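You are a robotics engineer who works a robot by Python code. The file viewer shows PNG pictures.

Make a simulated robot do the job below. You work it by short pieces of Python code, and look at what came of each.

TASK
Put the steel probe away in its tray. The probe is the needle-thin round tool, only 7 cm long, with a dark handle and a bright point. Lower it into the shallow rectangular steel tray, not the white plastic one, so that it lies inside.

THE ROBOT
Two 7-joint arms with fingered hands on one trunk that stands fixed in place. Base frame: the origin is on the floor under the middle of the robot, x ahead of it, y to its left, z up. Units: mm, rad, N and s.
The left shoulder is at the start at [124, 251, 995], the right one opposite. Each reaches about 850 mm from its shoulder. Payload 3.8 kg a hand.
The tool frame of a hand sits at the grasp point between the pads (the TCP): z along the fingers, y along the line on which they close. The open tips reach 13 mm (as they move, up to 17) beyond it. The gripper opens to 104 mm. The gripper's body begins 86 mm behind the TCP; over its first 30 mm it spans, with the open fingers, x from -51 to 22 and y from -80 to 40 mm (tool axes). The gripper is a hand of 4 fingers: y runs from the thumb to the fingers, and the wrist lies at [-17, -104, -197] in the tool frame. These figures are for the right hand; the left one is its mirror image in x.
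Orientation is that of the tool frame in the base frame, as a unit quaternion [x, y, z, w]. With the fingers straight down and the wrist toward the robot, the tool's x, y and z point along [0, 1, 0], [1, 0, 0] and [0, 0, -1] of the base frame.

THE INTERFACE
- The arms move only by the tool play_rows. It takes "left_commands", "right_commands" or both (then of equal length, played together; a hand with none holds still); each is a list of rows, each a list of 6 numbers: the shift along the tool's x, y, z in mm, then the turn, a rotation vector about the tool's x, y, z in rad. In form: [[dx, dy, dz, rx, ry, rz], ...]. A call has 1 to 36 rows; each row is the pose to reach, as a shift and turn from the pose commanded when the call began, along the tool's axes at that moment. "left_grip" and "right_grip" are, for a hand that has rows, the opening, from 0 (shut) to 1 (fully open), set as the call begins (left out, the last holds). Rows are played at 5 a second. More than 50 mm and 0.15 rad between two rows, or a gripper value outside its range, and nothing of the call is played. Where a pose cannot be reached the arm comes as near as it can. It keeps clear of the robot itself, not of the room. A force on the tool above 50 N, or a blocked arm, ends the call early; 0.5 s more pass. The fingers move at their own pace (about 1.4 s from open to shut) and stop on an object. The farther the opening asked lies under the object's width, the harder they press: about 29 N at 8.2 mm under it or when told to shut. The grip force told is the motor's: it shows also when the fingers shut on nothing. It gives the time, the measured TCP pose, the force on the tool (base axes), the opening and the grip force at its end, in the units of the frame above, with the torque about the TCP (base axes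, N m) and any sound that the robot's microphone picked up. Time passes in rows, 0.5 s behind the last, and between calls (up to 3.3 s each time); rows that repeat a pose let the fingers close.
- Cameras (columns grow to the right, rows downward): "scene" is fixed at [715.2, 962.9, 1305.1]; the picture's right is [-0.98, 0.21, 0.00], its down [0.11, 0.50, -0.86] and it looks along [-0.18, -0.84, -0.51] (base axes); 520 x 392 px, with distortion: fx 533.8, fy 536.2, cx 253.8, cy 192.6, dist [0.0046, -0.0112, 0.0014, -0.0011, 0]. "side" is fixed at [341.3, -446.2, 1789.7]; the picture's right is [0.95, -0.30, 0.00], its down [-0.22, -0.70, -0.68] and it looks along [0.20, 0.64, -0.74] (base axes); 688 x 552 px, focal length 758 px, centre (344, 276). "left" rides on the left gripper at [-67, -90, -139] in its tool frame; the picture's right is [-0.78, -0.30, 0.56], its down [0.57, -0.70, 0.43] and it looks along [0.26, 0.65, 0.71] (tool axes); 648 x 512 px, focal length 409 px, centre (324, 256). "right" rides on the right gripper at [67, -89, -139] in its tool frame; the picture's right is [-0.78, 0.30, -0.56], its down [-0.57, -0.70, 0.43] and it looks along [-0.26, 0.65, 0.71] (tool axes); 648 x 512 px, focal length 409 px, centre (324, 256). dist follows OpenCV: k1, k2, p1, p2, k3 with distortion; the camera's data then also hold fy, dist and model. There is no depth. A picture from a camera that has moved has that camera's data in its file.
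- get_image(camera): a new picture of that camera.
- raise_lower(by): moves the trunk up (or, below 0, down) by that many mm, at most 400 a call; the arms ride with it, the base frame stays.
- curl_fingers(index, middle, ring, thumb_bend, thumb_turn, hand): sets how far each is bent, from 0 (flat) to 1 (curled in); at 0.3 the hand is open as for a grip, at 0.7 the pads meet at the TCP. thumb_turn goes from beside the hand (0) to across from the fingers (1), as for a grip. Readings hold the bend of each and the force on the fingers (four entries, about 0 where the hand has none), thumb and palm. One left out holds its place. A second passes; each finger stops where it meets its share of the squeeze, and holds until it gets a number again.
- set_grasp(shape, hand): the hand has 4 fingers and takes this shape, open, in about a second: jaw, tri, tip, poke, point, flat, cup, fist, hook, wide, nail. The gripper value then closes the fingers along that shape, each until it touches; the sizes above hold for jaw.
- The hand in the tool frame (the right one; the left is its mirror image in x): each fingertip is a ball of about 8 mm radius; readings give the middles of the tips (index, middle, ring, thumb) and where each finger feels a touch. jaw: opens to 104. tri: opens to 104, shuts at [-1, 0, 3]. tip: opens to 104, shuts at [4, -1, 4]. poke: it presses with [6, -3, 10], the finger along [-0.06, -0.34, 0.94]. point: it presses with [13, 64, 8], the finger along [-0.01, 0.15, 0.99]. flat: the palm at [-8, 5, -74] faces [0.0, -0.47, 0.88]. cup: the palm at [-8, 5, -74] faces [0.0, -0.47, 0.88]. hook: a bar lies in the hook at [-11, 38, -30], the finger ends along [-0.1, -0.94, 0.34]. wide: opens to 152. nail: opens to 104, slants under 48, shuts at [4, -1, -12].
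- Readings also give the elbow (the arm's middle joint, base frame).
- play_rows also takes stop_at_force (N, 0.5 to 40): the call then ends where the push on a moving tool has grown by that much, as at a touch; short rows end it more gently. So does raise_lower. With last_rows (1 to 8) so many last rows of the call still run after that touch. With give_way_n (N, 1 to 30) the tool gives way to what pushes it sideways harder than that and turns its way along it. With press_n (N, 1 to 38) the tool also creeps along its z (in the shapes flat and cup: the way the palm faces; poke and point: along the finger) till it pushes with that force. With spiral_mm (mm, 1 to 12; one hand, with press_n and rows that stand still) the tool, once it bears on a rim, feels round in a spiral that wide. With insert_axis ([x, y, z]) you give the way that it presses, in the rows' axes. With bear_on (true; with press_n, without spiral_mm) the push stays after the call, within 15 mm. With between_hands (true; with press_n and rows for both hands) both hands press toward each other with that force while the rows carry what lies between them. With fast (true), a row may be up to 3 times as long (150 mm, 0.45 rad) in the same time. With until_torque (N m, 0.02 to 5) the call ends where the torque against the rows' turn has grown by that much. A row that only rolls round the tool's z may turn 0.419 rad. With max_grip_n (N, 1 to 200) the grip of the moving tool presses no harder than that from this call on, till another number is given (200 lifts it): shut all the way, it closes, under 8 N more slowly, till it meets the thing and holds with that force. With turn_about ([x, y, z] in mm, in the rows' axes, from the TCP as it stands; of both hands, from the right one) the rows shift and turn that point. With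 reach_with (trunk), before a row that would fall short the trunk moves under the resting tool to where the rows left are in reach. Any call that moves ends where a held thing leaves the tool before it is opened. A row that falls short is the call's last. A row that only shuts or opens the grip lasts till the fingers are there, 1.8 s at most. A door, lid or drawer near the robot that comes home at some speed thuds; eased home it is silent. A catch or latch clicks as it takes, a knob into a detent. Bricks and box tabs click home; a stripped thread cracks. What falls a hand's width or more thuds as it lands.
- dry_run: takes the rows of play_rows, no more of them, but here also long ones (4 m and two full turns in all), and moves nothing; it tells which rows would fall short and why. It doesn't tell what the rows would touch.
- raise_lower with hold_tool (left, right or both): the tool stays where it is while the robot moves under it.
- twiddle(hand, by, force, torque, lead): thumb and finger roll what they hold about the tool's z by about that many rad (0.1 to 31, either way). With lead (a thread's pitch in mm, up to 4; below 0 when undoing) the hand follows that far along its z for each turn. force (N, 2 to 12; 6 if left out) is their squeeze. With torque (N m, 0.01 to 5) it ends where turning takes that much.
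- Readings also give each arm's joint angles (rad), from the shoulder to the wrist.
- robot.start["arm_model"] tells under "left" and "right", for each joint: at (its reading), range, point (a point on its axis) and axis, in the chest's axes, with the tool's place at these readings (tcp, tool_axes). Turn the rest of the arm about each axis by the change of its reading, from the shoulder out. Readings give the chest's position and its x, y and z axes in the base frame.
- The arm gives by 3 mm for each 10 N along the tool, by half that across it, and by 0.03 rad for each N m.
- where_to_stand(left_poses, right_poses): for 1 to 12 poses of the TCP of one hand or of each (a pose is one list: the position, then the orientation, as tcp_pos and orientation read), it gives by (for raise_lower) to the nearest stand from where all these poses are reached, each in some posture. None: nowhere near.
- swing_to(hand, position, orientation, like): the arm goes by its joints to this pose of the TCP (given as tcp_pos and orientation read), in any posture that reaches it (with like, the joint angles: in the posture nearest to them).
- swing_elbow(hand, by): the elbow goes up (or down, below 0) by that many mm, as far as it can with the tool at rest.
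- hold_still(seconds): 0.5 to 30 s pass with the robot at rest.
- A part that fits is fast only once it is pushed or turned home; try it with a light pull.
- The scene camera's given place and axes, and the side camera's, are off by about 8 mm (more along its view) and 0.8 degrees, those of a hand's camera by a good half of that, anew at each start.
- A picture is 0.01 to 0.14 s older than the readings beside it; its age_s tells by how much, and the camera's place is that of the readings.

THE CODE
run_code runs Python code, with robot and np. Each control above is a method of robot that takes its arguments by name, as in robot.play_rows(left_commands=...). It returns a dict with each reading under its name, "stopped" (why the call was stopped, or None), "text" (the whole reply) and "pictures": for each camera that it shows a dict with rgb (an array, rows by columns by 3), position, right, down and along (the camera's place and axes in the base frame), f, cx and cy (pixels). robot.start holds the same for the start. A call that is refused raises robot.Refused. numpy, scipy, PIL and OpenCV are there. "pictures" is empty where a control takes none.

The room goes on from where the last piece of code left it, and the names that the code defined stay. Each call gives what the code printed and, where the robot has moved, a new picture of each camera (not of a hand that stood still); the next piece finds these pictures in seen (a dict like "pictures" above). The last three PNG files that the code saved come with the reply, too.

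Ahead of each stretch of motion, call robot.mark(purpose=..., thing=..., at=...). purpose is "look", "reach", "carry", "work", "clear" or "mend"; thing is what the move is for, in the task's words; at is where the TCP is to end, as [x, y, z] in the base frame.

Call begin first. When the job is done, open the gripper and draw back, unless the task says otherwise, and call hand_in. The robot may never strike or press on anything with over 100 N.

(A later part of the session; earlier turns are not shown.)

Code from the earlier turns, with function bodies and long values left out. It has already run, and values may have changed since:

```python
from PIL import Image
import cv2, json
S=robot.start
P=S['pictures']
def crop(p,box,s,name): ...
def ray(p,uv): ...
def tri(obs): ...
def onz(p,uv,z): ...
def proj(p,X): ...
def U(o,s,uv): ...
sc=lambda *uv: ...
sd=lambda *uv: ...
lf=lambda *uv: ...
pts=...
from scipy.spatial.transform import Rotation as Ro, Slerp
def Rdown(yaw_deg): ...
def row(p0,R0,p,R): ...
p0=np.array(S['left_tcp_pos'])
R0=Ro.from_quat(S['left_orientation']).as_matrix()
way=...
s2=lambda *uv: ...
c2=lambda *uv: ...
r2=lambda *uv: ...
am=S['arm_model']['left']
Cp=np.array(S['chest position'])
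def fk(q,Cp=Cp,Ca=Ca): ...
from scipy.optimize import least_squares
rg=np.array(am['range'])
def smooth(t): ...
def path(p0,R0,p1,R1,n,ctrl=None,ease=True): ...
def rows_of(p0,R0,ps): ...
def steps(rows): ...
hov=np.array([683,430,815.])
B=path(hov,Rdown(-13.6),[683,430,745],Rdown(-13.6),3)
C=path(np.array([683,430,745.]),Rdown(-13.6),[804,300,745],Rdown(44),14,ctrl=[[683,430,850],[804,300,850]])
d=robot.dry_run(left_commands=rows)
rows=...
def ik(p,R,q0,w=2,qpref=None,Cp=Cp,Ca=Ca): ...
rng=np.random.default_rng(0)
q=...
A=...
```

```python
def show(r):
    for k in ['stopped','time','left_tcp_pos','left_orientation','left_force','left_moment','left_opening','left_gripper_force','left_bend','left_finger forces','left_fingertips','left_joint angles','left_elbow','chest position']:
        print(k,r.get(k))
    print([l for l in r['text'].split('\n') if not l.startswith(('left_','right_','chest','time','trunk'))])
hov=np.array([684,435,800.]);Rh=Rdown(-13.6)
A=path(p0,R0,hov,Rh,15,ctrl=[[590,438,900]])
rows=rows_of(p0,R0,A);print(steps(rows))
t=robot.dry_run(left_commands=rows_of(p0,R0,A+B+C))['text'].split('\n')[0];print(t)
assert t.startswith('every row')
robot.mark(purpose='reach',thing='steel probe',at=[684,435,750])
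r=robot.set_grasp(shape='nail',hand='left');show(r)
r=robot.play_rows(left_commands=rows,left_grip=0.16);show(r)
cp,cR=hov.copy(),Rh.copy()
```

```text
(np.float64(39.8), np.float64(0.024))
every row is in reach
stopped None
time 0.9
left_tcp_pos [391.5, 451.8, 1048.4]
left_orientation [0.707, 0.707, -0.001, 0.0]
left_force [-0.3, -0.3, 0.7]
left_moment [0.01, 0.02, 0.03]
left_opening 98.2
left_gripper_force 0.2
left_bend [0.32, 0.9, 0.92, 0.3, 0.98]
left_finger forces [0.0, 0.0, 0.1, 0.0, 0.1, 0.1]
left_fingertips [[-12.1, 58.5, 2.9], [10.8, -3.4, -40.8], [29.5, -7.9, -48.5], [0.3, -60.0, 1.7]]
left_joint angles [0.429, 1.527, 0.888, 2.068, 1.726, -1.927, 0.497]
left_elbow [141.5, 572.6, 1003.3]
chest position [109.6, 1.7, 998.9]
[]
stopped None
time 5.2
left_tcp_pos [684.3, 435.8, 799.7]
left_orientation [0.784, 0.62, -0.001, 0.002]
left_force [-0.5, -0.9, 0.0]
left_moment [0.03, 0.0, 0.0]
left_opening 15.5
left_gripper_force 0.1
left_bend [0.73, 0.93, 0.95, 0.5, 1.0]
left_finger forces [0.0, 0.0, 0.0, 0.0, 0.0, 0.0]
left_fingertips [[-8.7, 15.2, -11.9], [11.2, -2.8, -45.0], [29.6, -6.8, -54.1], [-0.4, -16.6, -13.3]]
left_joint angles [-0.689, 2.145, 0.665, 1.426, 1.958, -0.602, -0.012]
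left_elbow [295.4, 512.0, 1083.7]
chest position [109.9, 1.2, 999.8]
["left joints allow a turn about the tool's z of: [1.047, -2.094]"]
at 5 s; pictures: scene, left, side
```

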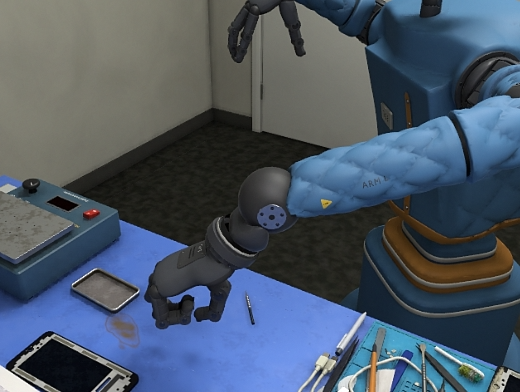

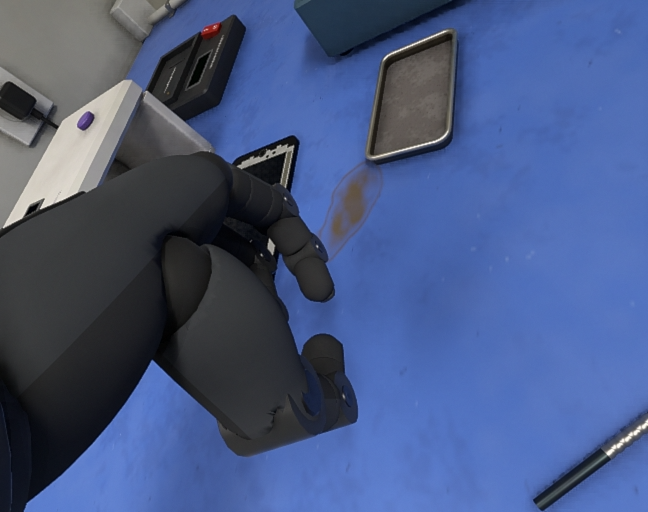

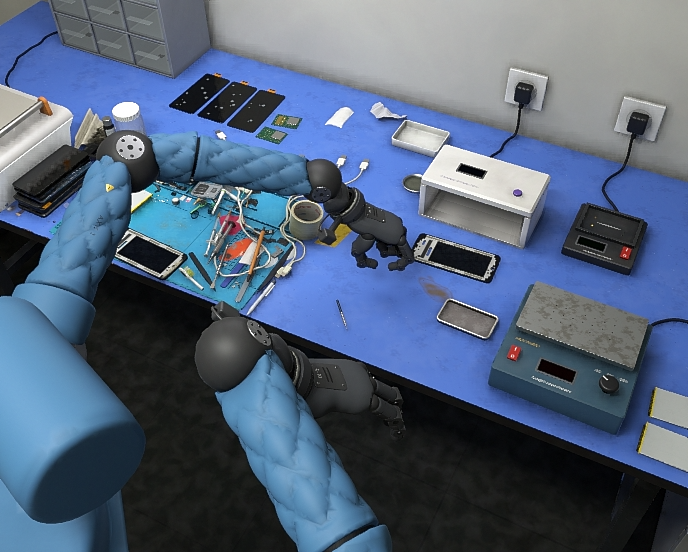

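```python
P1=dict(seen)
g=robot.get_image(camera='side');print(g['text'][:300])
P2={'side':g['pictures']['side']}
for c in('scene','left'):
    g=robot.get_image(camera=c);P2[c]=g['pictures'][c];print(g.get('time'))
def pair(ps,box,s,name):
    ims=[Image.fromarray(p['rgb']).crop(box) for p in ps]
    ims=[i.resize((i.width*s,i.height*s),Image.BICUBIC) for i in ims]
    W=Image.new('RGB',(sum(i.width for i in ims),ims[0].height))
    for k,i in enumerate(ims): W.paste(i,(k*i.width,0))
    W.save(name)
pair([P1['scene'],P2['scene']],(220,275,280,345),10,'a.png')
pair([P1['side'],P2['side']],(315,285,375,345),10,'b.png')
pair([P1['left'],P2['left']],(518,392,648,512),5,'c.png')
```

```text
taken
None
None
at 5 s; pictures: a.png, b.png, c.png
```

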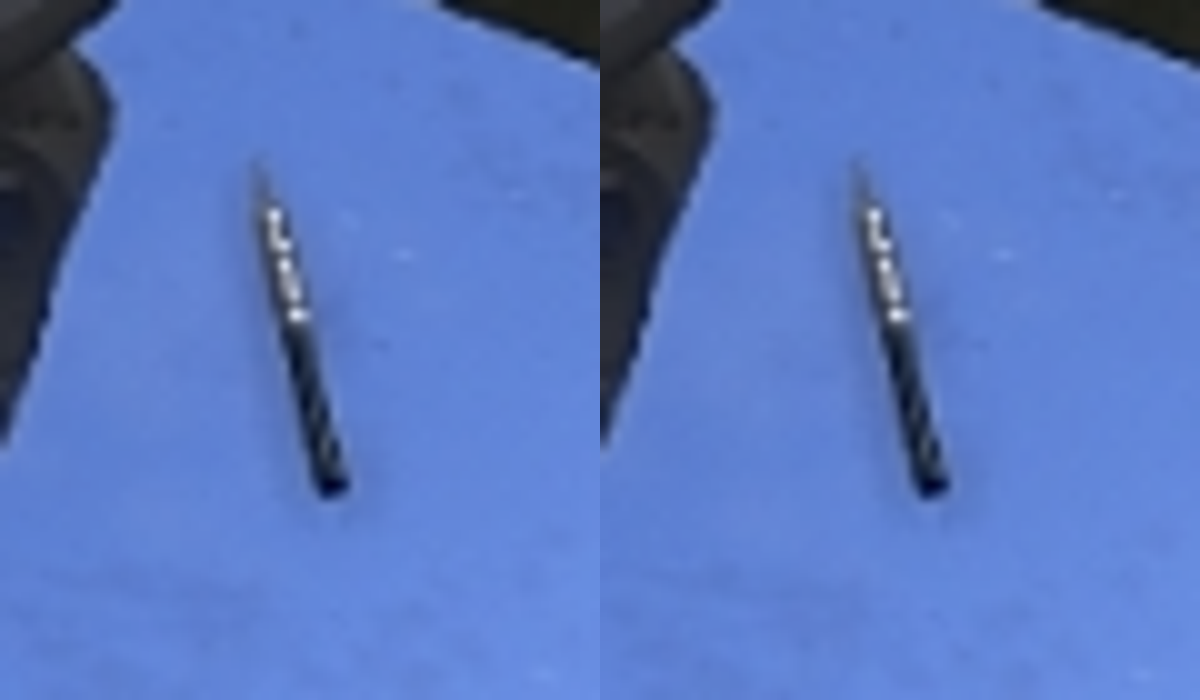

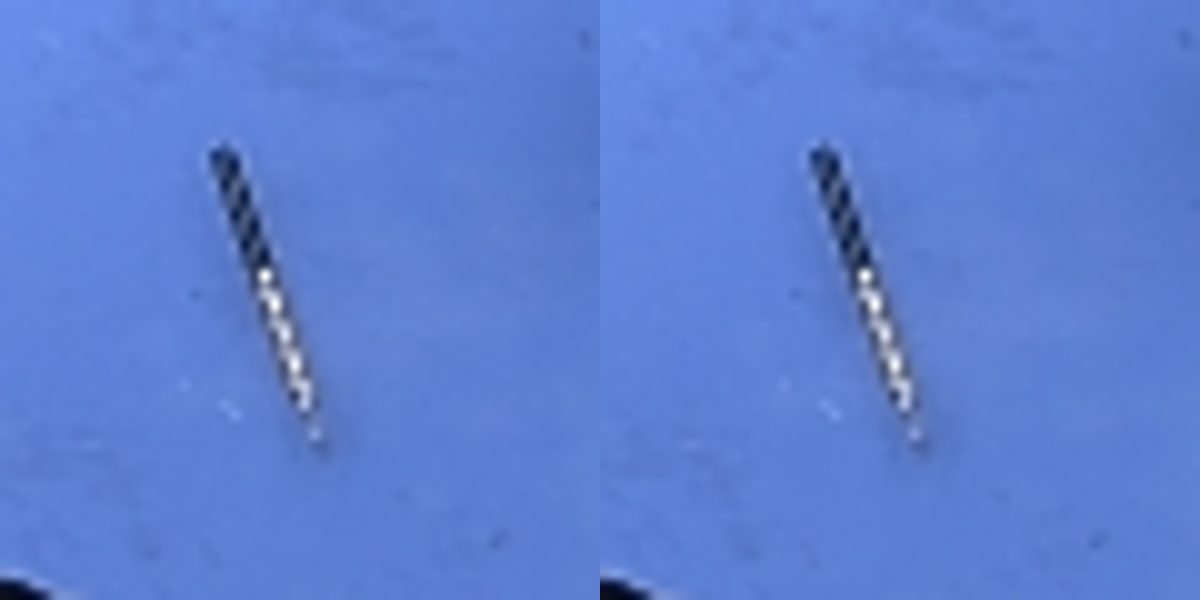

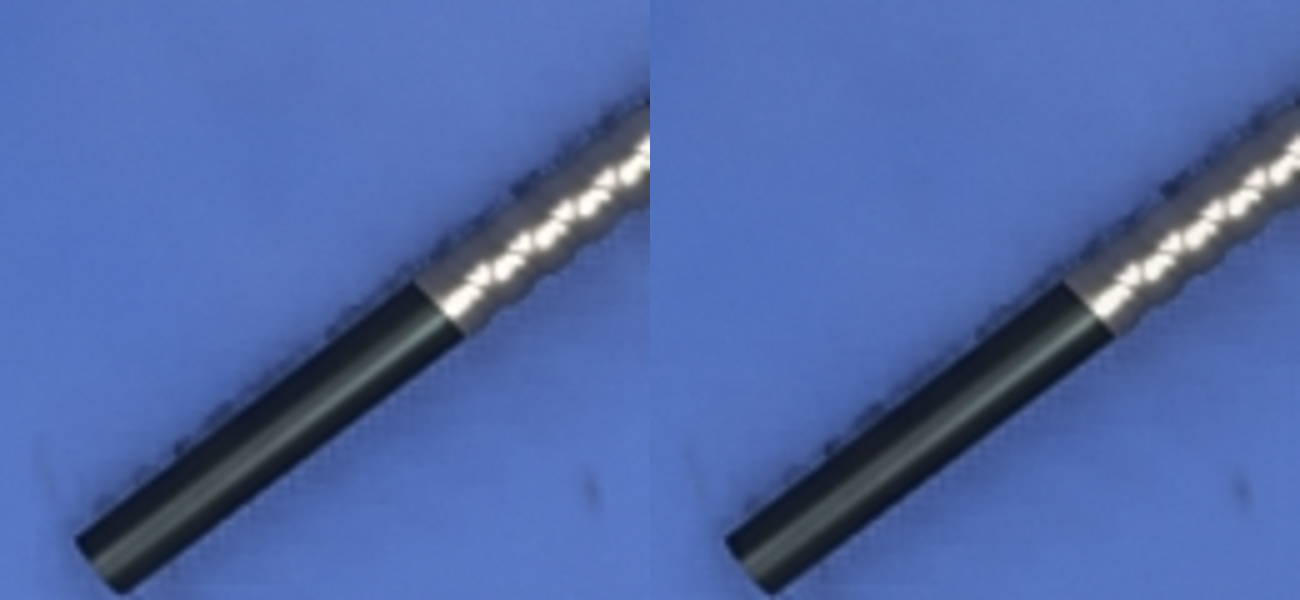

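```python
sc2=lambda *uv:(P2['scene'],U((220,275),10,uv)); sd2=lambda *uv:(P2['side'],U((315,285),10,uv)); lf2=lambda *uv:(P2['left'],U((518,392),5,uv))
pts2={'handle2':[sc2(333,488),sd2(222,150),lf2(100,567)],'joint2':[sc2(298,325),sd2(261,266),lf2(440,308)],'tip2':[sc2(257,160),sd2(322,452)]}
for k,o in pts2.items():
    x,e=tri(o);print(k,x.round(1),e,[onz(p,uv,752.5).round(1) for p,uv in o])
print({a:b for a,b in P2['left'].items() if a!='rgb'})
Rm=Ro.from_quat(r['left_orientation']).as_matrix();pm=np.array(r['left_tcp_pos'])
tips=[pm+Rm@np.array(t) for t in r['left_fingertips']]
def annot(p,box,s,name,X):
    im=np.array(Image.fromarray(p['rgb']).crop(box).resize(((box[2]-box[0])*s,(box[3]-box[1])*s),Image.BICUBIC))
    im=np.clip(255*(im/255.)**0.6,0,255).astype(np.uint8)
    for x,rad in X:
        uv=proj(p,x);c=((uv-np.array(box[:2])+0.5)*s).round().astype(int)
        rr=rad*p['f']/((np.array(x)-p['position'])@p['along'])*s
        cv2.circle(im,tuple(map(int,c)),max(int(rr),2),(255,0,0),1);cv2.circle(im,tuple(map(int,c)),2,(255,0,0),-1)
    Image.fromarray(im).save(name)
X=[(tips[0],8),(tips[3],8)]
annot(P2['scene'],(140,270,240,340),10,'a.png',X)
annot(P2['side'],(340,220,430,290),10,'b.png',X)
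annot(P2['left'],(260,220,400,400),5,'c.png',X)
```

```text
handle2 [597.7 414.5 752. ] [1.9, 3.0, 3.4] [array([596.5, 412.7, 752.5]), array([597.8, 410.3, 752.5]), array([598.1, 417.8, 752.5])]
joint2 [596.  384.  754.4] [2.2, 2.6, 3.5] [array([594.5, 378.9, 752.5]), array([596.4, 382.2, 752.5]), array([596.5, 387.4, 752.5])]
tip2 [593.6 339.9 751.1] [0.7, 0.7] [array([593.2, 341.8, 752.5]), array([594. , 338.7, 752.5])]
{'position': array([581. , 390.1, 940.3]), 'right': array([-0.4653, -0.6877, -0.5574]), 'down': array([-0.5505,  0.7179, -0.4261]), 'along': array([ 0.6931,  0.1086, -0.7126]), 'f': 409.0, 'cx': 324.0, 'cy': 256.0, 'age_s': 0.013}
at 5 s; pictures: a.png, b.png, c.png
```

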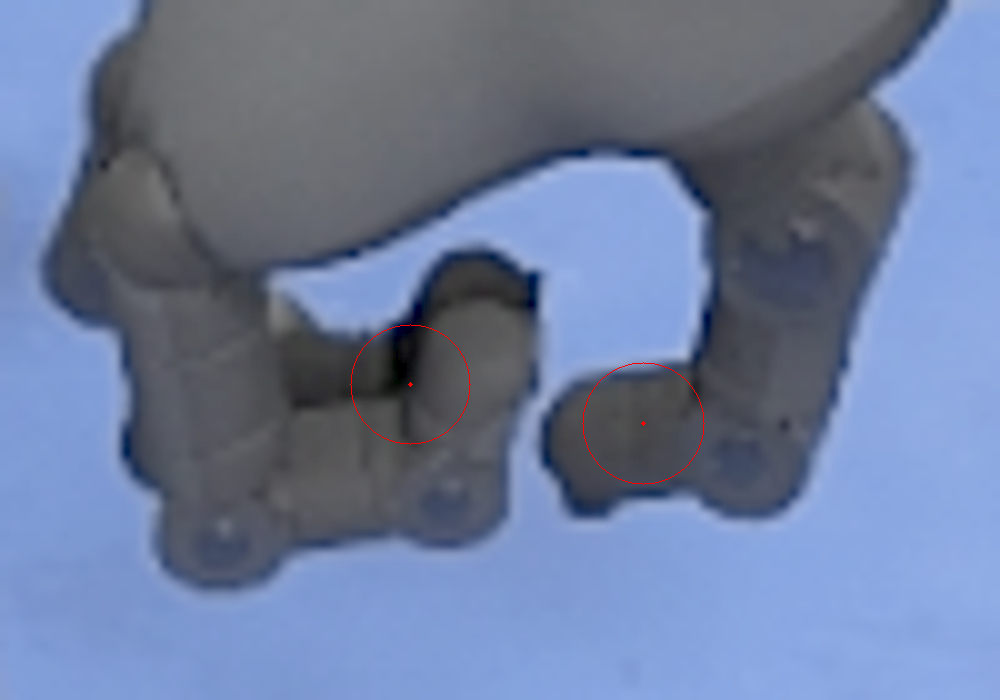

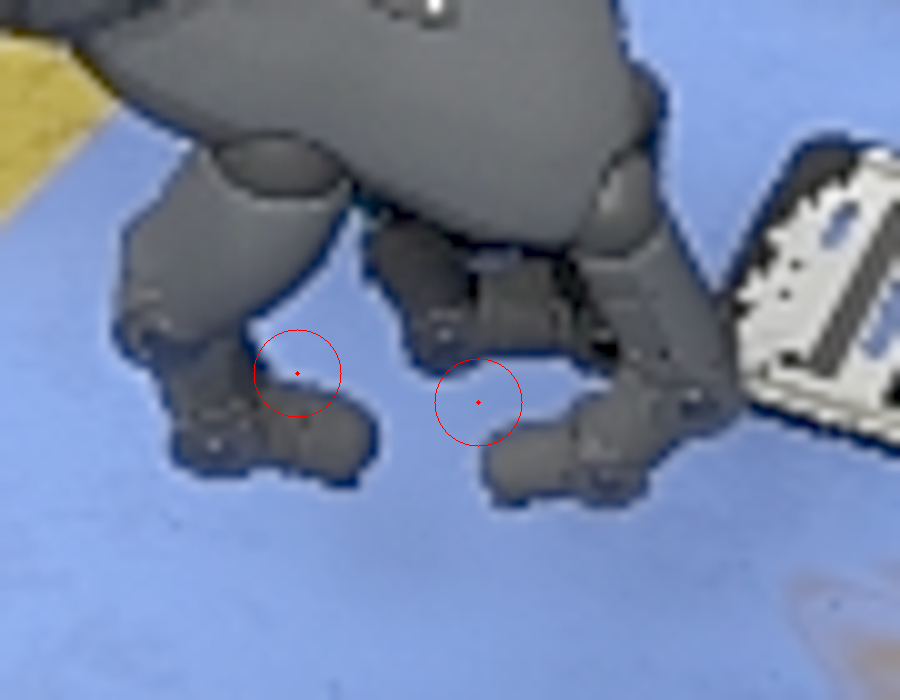

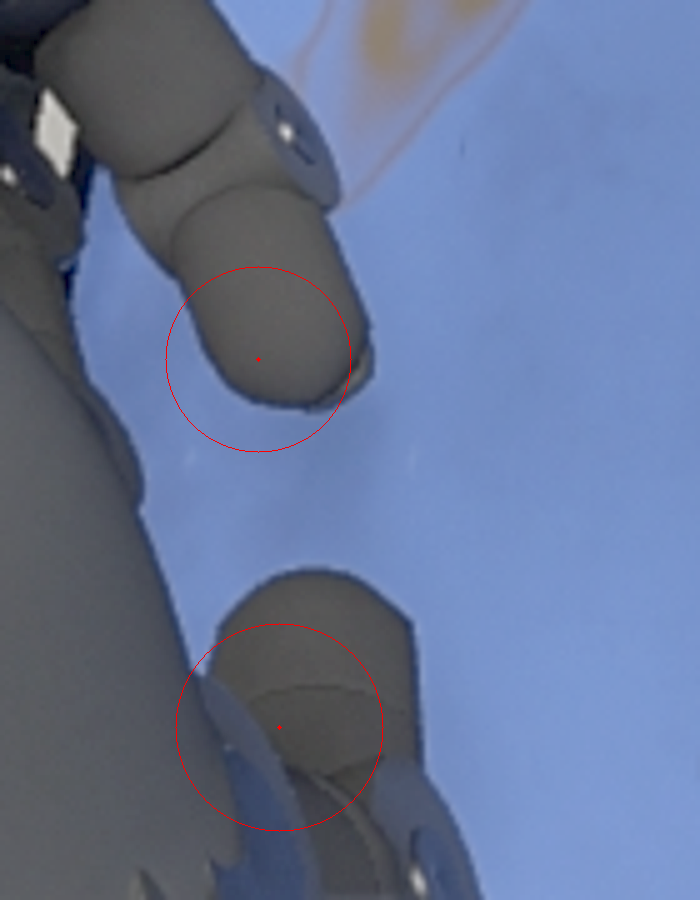

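```python
def tipsof(r,h):
    R=Ro.from_quat(r[h+'_orientation']).as_matrix();p=np.array(r[h+'_tcp_pos']);return [p+R@np.array(t) for t in r[h+'_fingertips']]
TL=tipsof(S,'left');TR=tipsof(S,'right')
crop(P2['left'],(340,15,480,185),6,'a.png')
annot(P['side'],(140,150,270,220),8,'b.png',[(t,8) for t in TL])
annot(P['scene'],(360,90,500,175),8,'c.png',[(t,8) for t in TL])
```

```text
at 5 s; pictures: a.png, b.png, c.png
```

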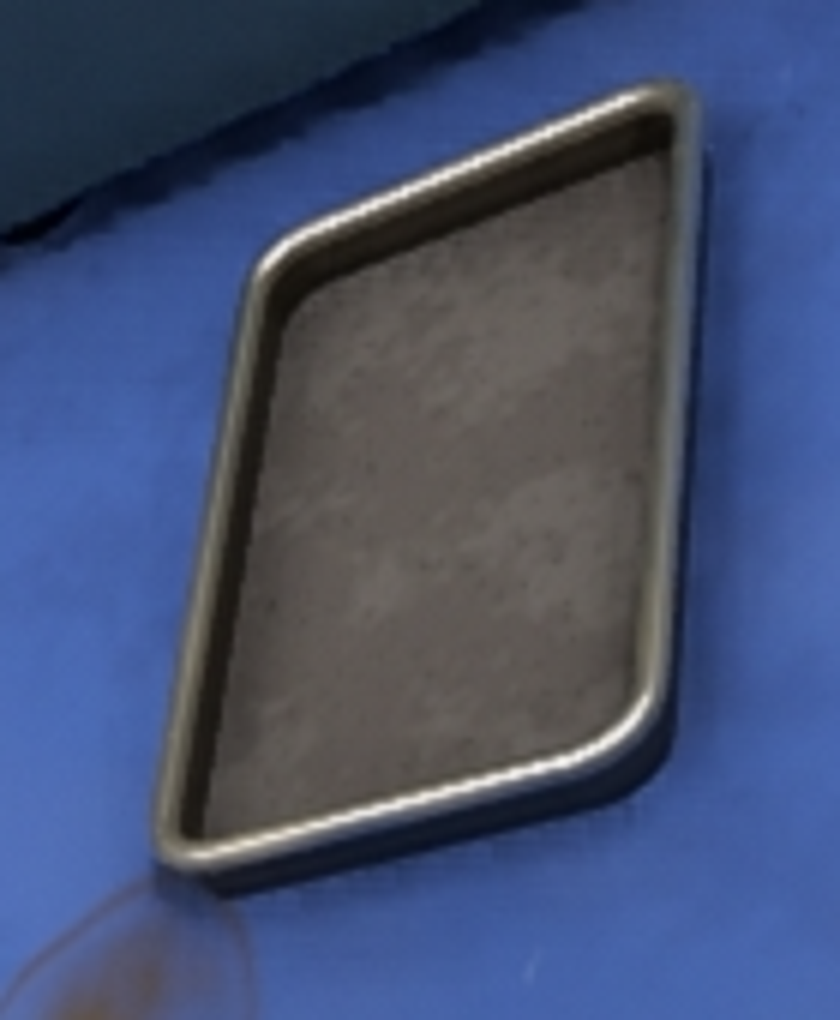

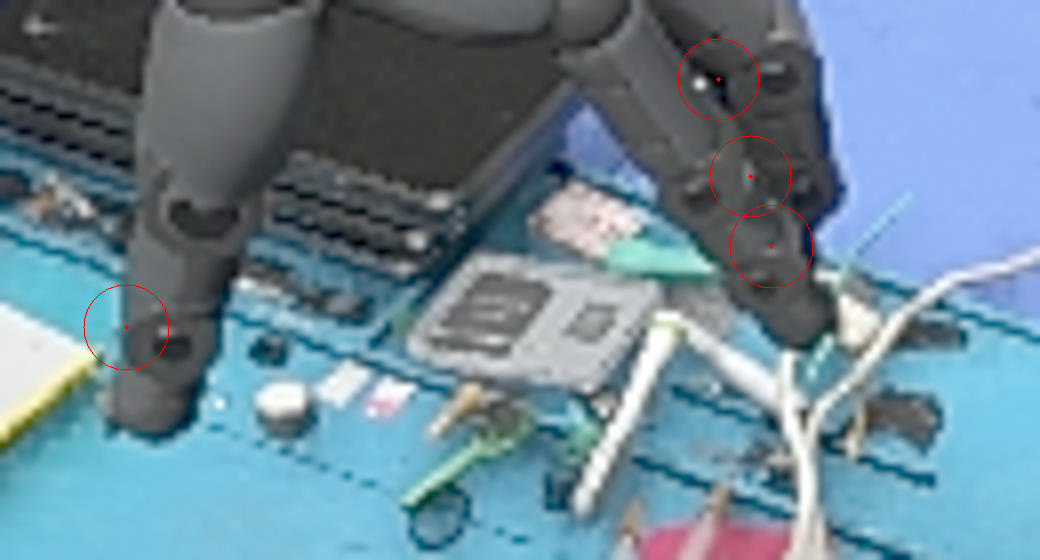

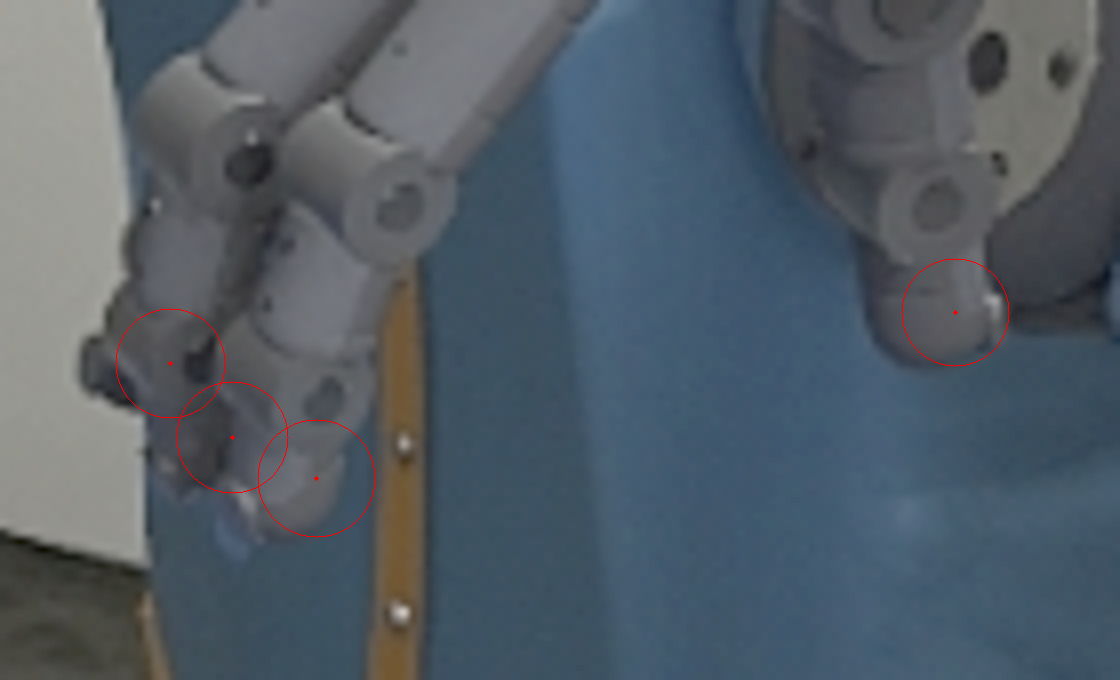

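```python
annot(P['side'],(350,380,430,450),10,'a.png',[(t,8) for t in TR])
annot(P['scene'],(215,10,325,75),9,'b.png',[(t,8) for t in TR])
annot(P['left'],(270,190,430,512),3,'c.png',[(t,8) for t in TL])
```

```text
at 5 s; pictures: a.png, b.png, c.png
```

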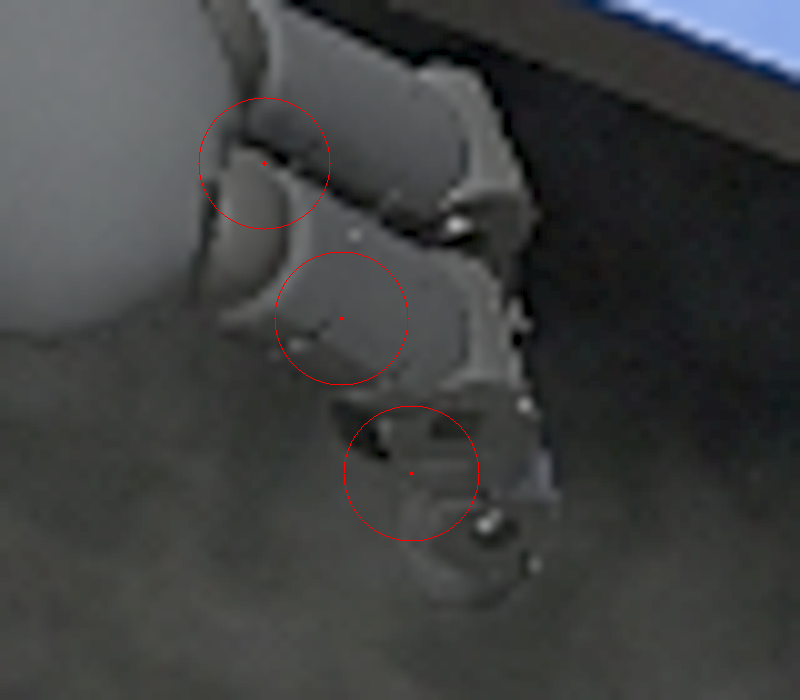

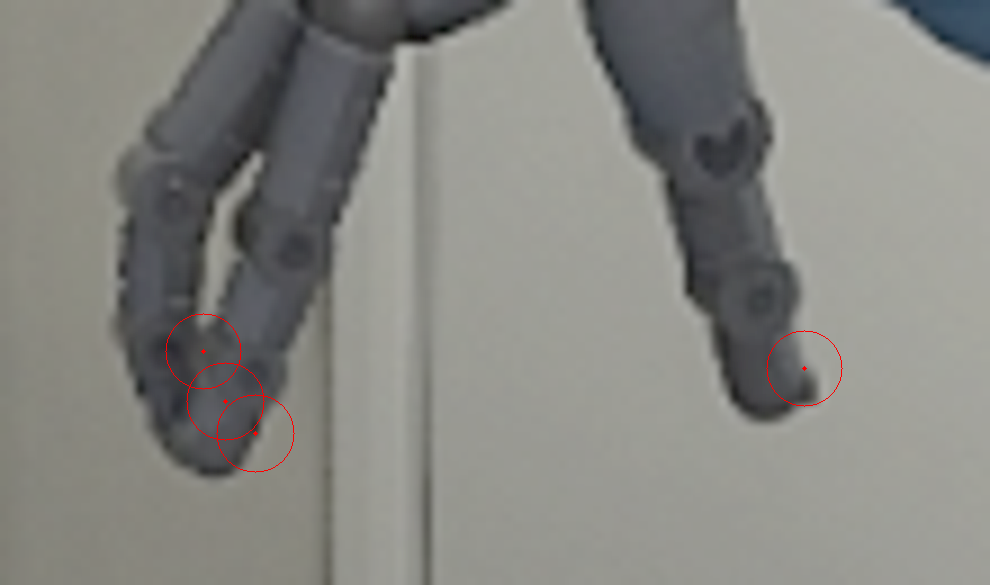

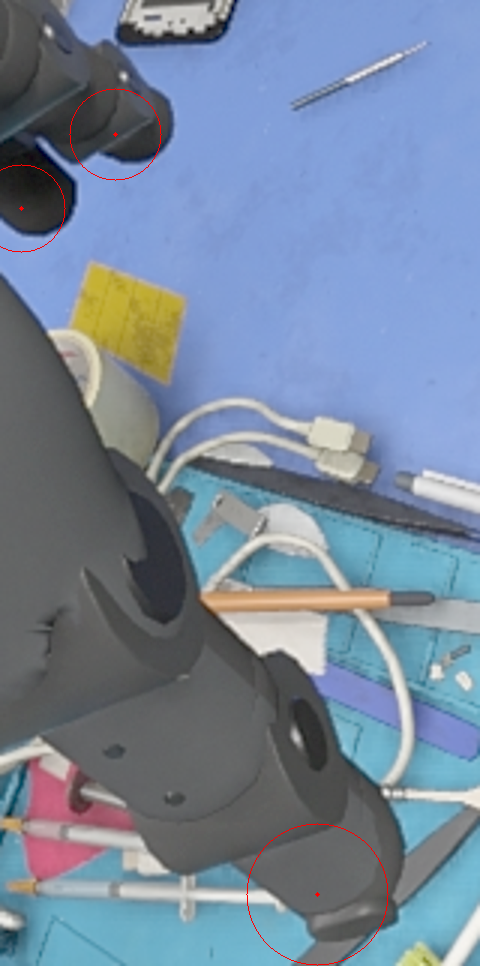

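```python
T1=tips
# observation: (camera name, picture, uv, point name or fixed point, sigma px)
OBS=[]
def ob(cam,p,o,s,uv,pt,sg=0.6): OBS.append((cam,p,np.array(U(o,s,uv)),pt,sg))
def camname(p): 
    for D in (P,P2):
        for k,v in D.items():
            if v is p: return k
for D in (pts,pts2):
    for k,o in D.items():
        for p,uv in o: OBS.append((camname(p),p,np.array(uv),k,0.9 if k.startswith(('tray','tip')) else 0.6))
for k,uv in {'trayNearRight':(672,95),'trayNearLeft':(630,730),'trayFarLeft':(178,855),'trayFarRight':(278,255)}.items(): ob('left',P2['left'],(340,15),6,uv,k,1.5)
for k,uv in {'trayNearRight':(812,490),'trayNearLeft':(228,375),'trayFarLeft':(192,145),'trayFarRight':(765,280)}.items(): ob('right',P['right'],(30,10),7,uv,k,1.0)
for k,o in {'plateNL':[s2(232,275),c2(440,322),r2(295,260)],'bodyNL':[s2(110,485),c2(705,243),r2(325,572)],'switch':[s2(212,430),c2(568,245),r2(387,472)]}.items():
    for p,uv in o: OBS.append((camname(p),p,np.array(uv),k,0.8))
ob('left',P2['left'],(260,220),5,(280,322),T1[0],1.5);ob('left',P2['left'],(260,220),5,(315,672),T1[3],1.5)
ob('left',P['left'],(270,190),3,(130,120),TL[0],2);ob('left',P['left'],(270,190),3,(338,865),TL[3],3)
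ob('side',P2['side'],(340,220),10,(335,437),T1[3]);ob('side',P2['side'],(340,220),10,(522,462),T1[0])
ob('scene',P2['scene'],(140,270),10,(603,435),T1[3])
ob('side',P['side'],(140,150),8,(155,393),TL[3]);ob('side',P['side'],(140,150),8,(800,308),TL[0],0.8)
ob('scene',P['scene'],(360,90),8,(922,315),TL[3]);ob('scene',P['scene'],(360,90),8,(285,485),TL[2],0.8)
ob('side',P['side'],(350,380),10,(468,543),TR[2],0.8)
ob('scene',P['scene'],(215,10),9,(765,383),TR[3]);ob('scene',P['scene'],(215,10),9,(215,440),TR[0])
CAMS=['scene','side','left','right']
def fixcam(p,e):
    M=np.column_stack([p['right'],p['down'],p['along']]);M2=M@Ro.from_rotvec(e[3:]).as_matrix()
    q=dict(p);q['position']=np.array(p['position'])+M@e[:3];q['right'],q['down'],q['along']=M2.T;return q
def undist(p,uv):
    if 'dist' not in p: return uv
    K=np.array([[p['f'],0,p['cx']],[0,p['fy'],p['cy']],[0,0,1.]])
    return cv2.undistortPoints(np.array([[uv]],float),K,np.array(p['dist'],float),P=K)[0,0]
def bundle():
    names=sorted({o[3] for o in OBS if isinstance(o[3],str)})
    x0=[tri([(o[1],tuple(o[2])) for o in OBS if isinstance(o[3],str) and o[3]==n])[0] for n in names]
    sig={'scene':[6,6,10,.01,.01,.01],'side':[6,6,10,.01,.01,.01],'left':[3,3,5,.006,.006,.006],'right':[3,3,5,.006,.006,.006]}
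    UV=[undist(o[1],o[2]) for o in OBS]
    def f(x):
        E={c:x[6*i:6*i+6]*sig[c] for i,c in enumerate(CAMS)};X=dict(zip(names,x[24:].reshape(-1,3)));res=[x[:24]]
        for (c,p,_,pt,sg),uv in zip(OBS,UV):
            res.append((proj(fixcam(p,E[c]),X[pt] if isinstance(pt,str) else pt)-uv)/sg)
        zs=np.array([X[n][2] for n in names if n.startswith(('handle','joint','tip'))]);res.append((zs-zs.mean())/0.7)
        return np.concatenate(res)
    s=least_squares(f,np.r_[np.zeros(24),np.ravel(x0)],loss='soft_l1')
    cov=np.linalg.inv(s.jac.T@s.jac);sd_=np.sqrt(np.diag(cov))[24:].reshape(-1,3)
    E={c:s.x[6*i:6*i+6]*sig[c] for i,c in enumerate(CAMS)};X=dict(zip(names,s.x[24:].reshape(-1,3)))
    for c in CAMS: print(c,E[c][:3].round(1),np.degrees(E[c][3:]).round(2))
    for n,d in zip(names,sd_): print(n,X[n].round(1),d.round(1))
    print('rms',np.sqrt(np.mean(s.fun[24:]**2)),'max',np.abs(s.fun[24:]).max())
    return E,X
E,X=bundle()
ax=X['tip2']-X['handle2'];print('len',np.linalg.norm(ax),'dir',np.degrees(np.arctan2(ax[1],ax[0])))
L=fixcam(P2['left'],E['left']);z=X['joint2'][2]
a=onz(L,U((518,392),5,(100,567)),z);b=onz(L,U((518,392),5,(650,155)),z);print(a,b,np.degrees(np.arctan2(*(b-a)[[1,0]])))
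print('dia',np.linalg.norm(onz(L,U((518,392),5,(415,282)),z)-onz(L,U((518,392),5,(465,334)),z)))
tc=np.mean([X[k] for k in X if k.startswith('tray')],0);tl=X['trayNearLeft']+X['trayFarLeft']-X['trayNearRight']-X['trayFarRight'];tw=X['trayFarLeft']+X['trayFarRight']-X['trayNearRight']-X['trayNearLeft']
print(tc,np.linalg.norm(tl)/2,np.linalg.norm(tw)/2,np.degrees(np.arctan2(tl[1],tl[0])),np.degrees(np.arctan2(tw[1],tw[0])))
```

```text
scene [-2.   1.6  1.7] [0.19 0.57 0.03]
side [-0.8 -2.2  0.8] [ 0.4  -0.27  0.41]
left [-3.   2.9 -6.3] [0.11 0.2  0.11]
right [ 0.9 -1.4 -8.3] [0.33 0.02 0.09]
bodyNL [771.1 165.3 815.7] [1.2 1.1 1.3]
handle [685.1 466.2 761.4] [0.8 0.9 1. ]
handle2 [593.  420.4 761.5] [0.6 0.6 1. ]
joint [677.  436.9 762.4] [0.9 1.  1.1]
joint2 [591.3 390.6 762.3] [0.6 0.6 1.2]
plateNL [836.6 218.  832.5] [1.2 1.1 1.3]
switch [807.2 170.4 822.5] [1.2 1.1 1.3]
tip [667.9 397.6 761.4] [1.1 1.2 1.1]
tip2 [588.9 349.5 761.4] [1.2 1.9 1.1]
trayFarLeft [783.2 354.9 765.8] [1.1 0.8 1.2]
trayFarRight [845.1 288.4 767.1] [1.2 1.  1.2]
trayNearLeft [746.6 320.2 765.8] [1.1 0.9 1.3]
trayNearRight [809.3 254.7 766.7] [1.2 0.9 1.2]
rms 0.4888302209971719 max 2.654981343258934
len 70.98071279873746 dir -93.36975220479397
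[592.95129931 420.22599547 762.29018318] [590.00829925 373.51337866 762.29018318] -93.60499842742207
dia 3.857478172043683
[796.04709177 304.56125159 766.35379054] 90.78830463909703 49.81764086310657 133.36238122862582 43.36103334626424
at 5 s; pictures: none, as the robot has not moved
```

```python
Rg=Rdown(-3.6);mid=np.array([-4.5,-0.7,0])
gxy=np.array([591.0,387.4,0])-Rg@mid;print(gxy)
pg=lambda z:np.array([gxy[0],gxy[1],z])
A=path(cp,cR,pg(775),Rg,6,ctrl=[pg(805)])
B=path(pg(775),Rg,pg(757),Rg,2)
for yaw in (43.4,35,28,20,10):
    Rt=Rdown(yaw);pt=np.array([796,304.5,760])-Rt@mid
    C=path(pg(757),Rg,pt,Rt,18,ctrl=[pg(830),pt+[0,0,70]])
    print(yaw,robot.dry_run(left_commands=rows_of(cp,cR,A+B+C))['text'].split('\n')[0])
qn=np.array(r['left_joint angles'])
for like in ([1.9,0.95,-1.5,1.8,1.5,-1.1,0],[2.4,1.0,-2.3,1.8,1.9,-0.7,0],[1.2,0.8,-0.6,1.8,1.0,-1.5,0]):
    q1,e=ik(pg(800),Rg,np.array(like),w=1);print(q1.round(2),e,[fk(qn+(q1-qn)*t)[0].round().tolist() for t in np.linspace(0,1,7)])
```

```text
[591.98117605 391.84716691   0.        ]
43.4 left hand would fall short: row 22, 23, 24, 25, 26 (row 22: joint 1, 2 at its end (1 is at the shoulder); short by 16.0 mm and 0.052 rad; another posture of the arm reaches the last pose; with reach_with the robot looks for a place from which the rows are in reach)
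35 left hand would fall short: row 22, 23, 24, 25, 26 (row 22: joint 1, 2 at its end (1 is at the shoulder); short by 7.0 mm and 0.017 rad; another posture of the arm reaches the last pose; with reach_with the robot looks for a place from which the rows are in reach)
28 left hand would fall short: row 23, 24, 25, 26 (row 23: joint 1, 2 at its end (1 is at the shoulder); short by 12.0 mm and 0.035 rad; another posture of the arm reaches the last pose; with reach_with the robot looks for a place from which the rows are in reach)
20 left hand would fall short: row 23, 24, 25, 26 (row 23: joint 1, 2 at its end (1 is at the shoulder); short by 3.0 mm and 0.0 rad; another posture of the arm reaches the last pose; with reach_with the robot looks for a place from which the rows are in reach)
10 every row is in reach
[ 1.82  1.34 -1.52  1.94  1.2  -1.04  0.63] 0.0037610511481663664 [[680.0, 435.0, 805.0], [621.0, 540.0, 842.0], [562.0, 591.0, 834.0], [532.0, 583.0, 800.0], [539.0, 530.0, 772.0], [566.0, 457.0, 772.0], [592.0, 392.0, 800.0]]
[ 2.49  1.28 -2.32  1.94  1.28 -0.85  0.71] 0.005903732330343904 [[680.0, 435.0, 805.0], [610.0, 565.0, 846.0], [543.0, 614.0, 822.0], [526.0, 579.0, 770.0], [551.0, 494.0, 745.0], [579.0, 416.0, 760.0], [592.0, 392.0, 800.0]]
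[ 0.89  1.07 -0.33  1.94  1.01 -1.43  0.43] 0.004024318008532646 [[680.0, 435.0, 805.0], [624.0, 516.0, 825.0], [572.0, 557.0, 818.0], [541.0, 559.0, 796.0], [538.0, 525.0, 775.0], [560.0, 467.0, 773.0], [592.0, 392.0, 800.0]]
at 5 s; pictures: scene, side
```

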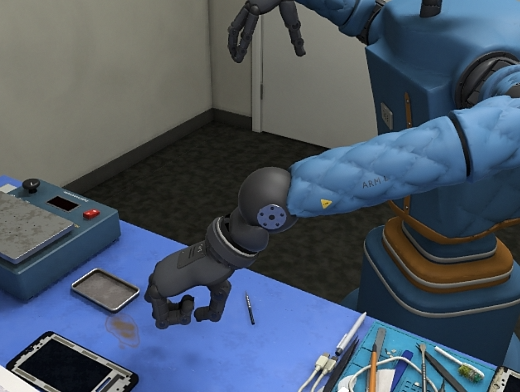

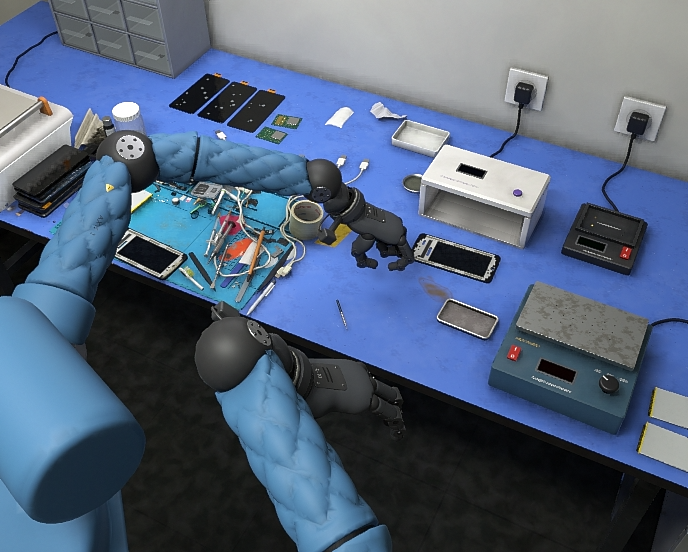

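```python
Rt=Rdown(43.4);pt=np.array([796,304.5,760])-Rt@mid
def chest(dz,Lh):
    th0=np.arcsin(0.2834);th=np.arccos(np.cos(th0)-dz/Lh)
    return Cp+[Lh*(np.sin(th)-np.sin(th0)),0,-dz],Ro.from_rotvec([0,th,0]).as_matrix()
for Lh in (430,600):
  for dz in (0,15,25,50,100):
    c,a=chest(dz,Lh);q=qn.copy();out=[]
    for p,R in [(pg(800),Rg),(pg(757),Rg),((pg(820)+pt+[0,0,60])/2,Rdown(20)),(pt+[0,0,30],Rt),(pt,Rt)]:
        q,e=ik(p,R,q,w=1,Cp=c,Ca=a);out.append((q.round(2).tolist(),round(e,1)))
    print(Lh,dz,c.round(),out[1],out[4])
for by in ([pg(757),Rg],[pt,Rt]):
    print(robot.where_to_stand(left_poses=[list(map(float,by[0]))+list(Ro.from_matrix(by[1]).as_quat())])['text'])
# front edge of the bench
Sd=fixcam(P2['side'],E['side'])
print([onz(Sd,uv,760).round() for uv in [(250,318),(400,378),(600,463)]])
```

```text
430 0 [110.   2. 999.] ([-0.63, 1.92, 0.64, 1.93, 1.18, -0.7, 0.83], np.float64(0.0)) ([-1.15, 2.57, 1.2, 1.19, 1.12, -1.18, 1.54], np.float64(25.6))
430 15 [152.   2. 984.] ([-0.5, 1.73, 0.74, 2.09, 1.14, -0.87, 0.77], np.float64(0.0)) ([-1.1, 2.57, 1.35, 1.24, 1.04, -1.35, 1.52], np.float64(0.0))
430 25 [174.   2. 974.] ([-0.46, 1.64, 0.83, 2.17, 1.15, -0.97, 0.73], np.float64(0.0)) ([-0.82, 2.57, 1.02, 1.37, 1.23, -1.24, 1.65], np.float64(0.0))
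430 50 [219.   2. 949.] ([-0.4, 1.48, 1.04, 2.31, 1.2, -1.14, 0.67], np.float64(0.0)) ([-0.66, 2.44, 1.11, 1.61, 1.17, -1.38, 1.71], np.float64(0.0))
430 100 [283.   2. 899.] ([-0.25, 1.31, 1.37, 2.47, 1.39, -1.35, 0.6], np.float64(0.0)) ([-0.44, 2.28, 1.3, 1.87, 1.17, -1.62, 1.73], np.float64(0.0))
600 0 [110.   2. 999.] ([-0.63, 1.92, 0.64, 1.93, 1.18, -0.7, 0.83], np.float64(0.0)) ([-1.15, 2.57, 1.2, 1.19, 1.12, -1.18, 1.54], np.float64(25.6))
600 15 [154.   2. 984.] ([-0.52, 1.73, 0.73, 2.1, 1.14, -0.88, 0.77], np.float64(0.0)) ([-1.1, 2.57, 1.3, 1.25, 1.07, -1.33, 1.54], np.float64(0.0))
600 25 [178.   2. 974.] ([-0.48, 1.62, 0.82, 2.18, 1.14, -0.98, 0.73], np.float64(0.0)) ([-0.84, 2.57, 0.98, 1.4, 1.24, -1.23, 1.67], np.float64(0.0))
600 50 [229.   2. 949.] ([-0.45, 1.44, 1.04, 2.35, 1.19, -1.16, 0.66], np.float64(0.0)) ([-0.72, 2.41, 1.11, 1.66, 1.16, -1.4, 1.73], np.float64(0.0))
600 100 [306.   2. 899.] ([-0.39, 1.24, 1.43, 2.51, 1.43, -1.37, 0.57], np.float64(1.7)) ([-0.56, 2.23, 1.34, 1.97, 1.16, -1.67, 1.76], np.float64(0.0))
by: 0.0
by: -100.0
[array([435., 427., 760.]), array([642., 225., 760.]), array([873., -14., 760.])]
at 5 s; pictures: scene, side
```

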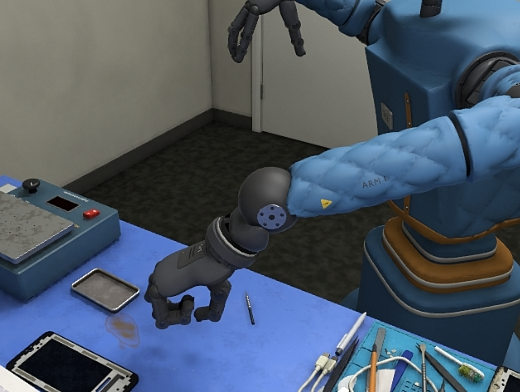

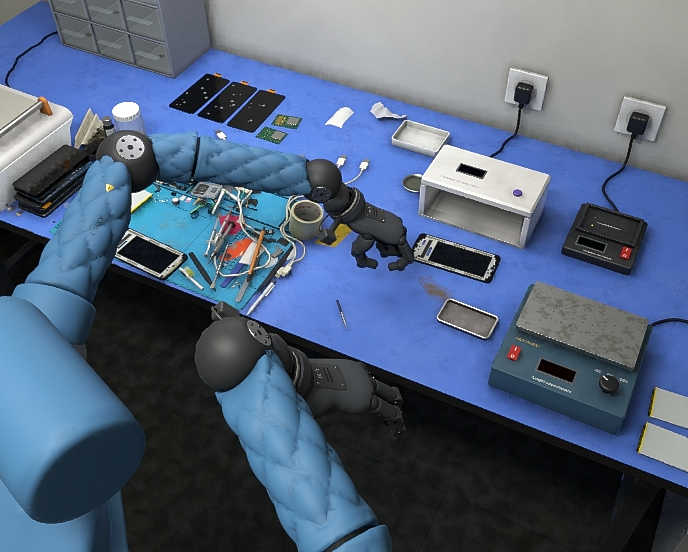

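```python
A=path(cp,cR,pg(776),Rg,8,ctrl=[pg(802)])
rows=rows_of(cp,cR,A);print(steps(rows))
robot.mark(purpose='reach',thing='steel probe',at=[592,392,758])
r=robot.play_rows(left_commands=rows);show(r)
cp,cR=A[-1]
```

```text
(np.float64(24.9), np.float64(0.032))
stopped None
time 7.1
left_tcp_pos [591.0, 391.9, 777.1]
left_orientation [0.729, 0.685, -0.001, 0.002]
left_force [0.7, -0.6, -0.3]
left_moment [0.02, 0.04, -0.03]
left_opening 15.5
left_gripper_force 0.1
left_bend [0.73, 0.93, 0.95, 0.5, 1.0]
left_finger forces [0.0, 0.0, 0.0, 0.1, 0.1, 0.0]
left_fingertips [[-8.7, 15.2, -11.9], [11.2, -2.8, -45.0], [29.6, -6.8, -54.1], [-0.4, -16.6, -13.3]]
left_joint angles [-0.382, 2.016, 0.379, 1.963, 1.258, -0.621, 0.86]
left_elbow [237.3, 537.9, 1096.2]
chest position [109.5, 1.2, 1000.2]
["left joints allow a turn about the tool's z of: [0.175, -2.618]"]
at 7 s; pictures: scene, left, side
```

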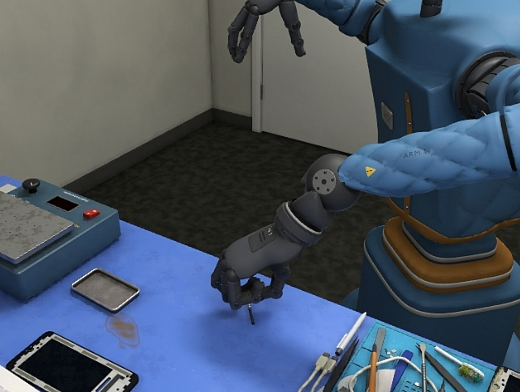

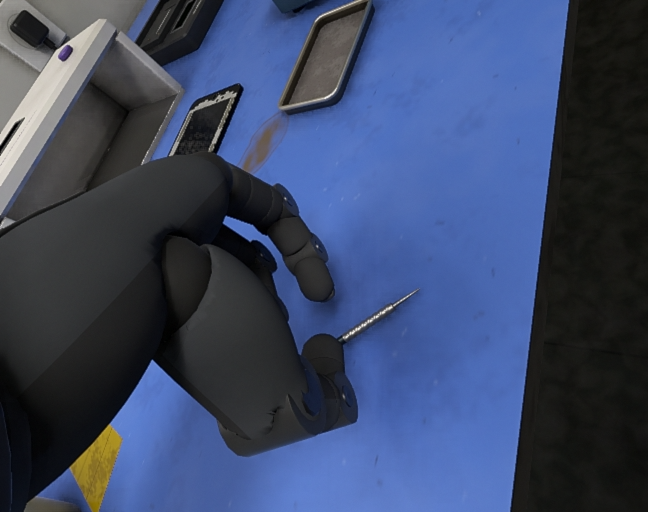

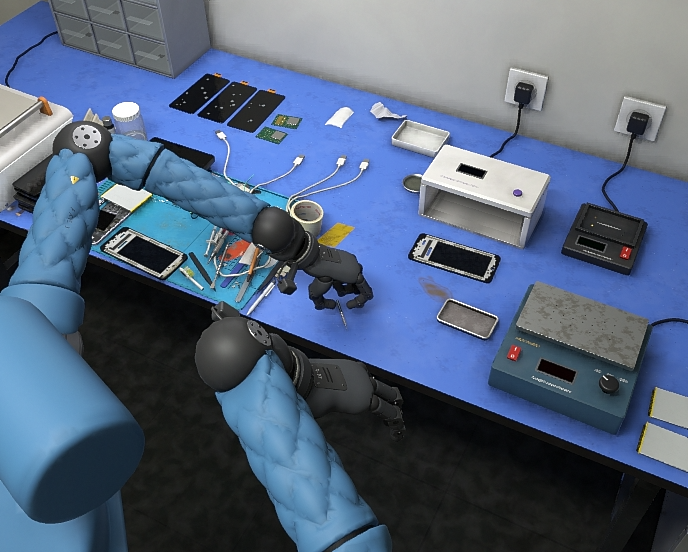

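```python
P3=dict(seen);r3=r
T3=tipsof(r,'left')
XX=[(T3[0],8),(T3[3],8),(X['handle2'],2),(X['joint2'],2),(X['tip2'],1)]
annot(fixcam(P3['left'],E['left']),(280,250,440,390),6,'a.png',XX)
annot(fixcam(P3['scene'],E['scene']),(205,260,295,335),10,'b.png',XX)
annot(fixcam(P3['side'],E['side']),(300,270,385,340),10,'c.png',XX)
```

```text
at 7 s; pictures: a.png, b.png, c.png
```

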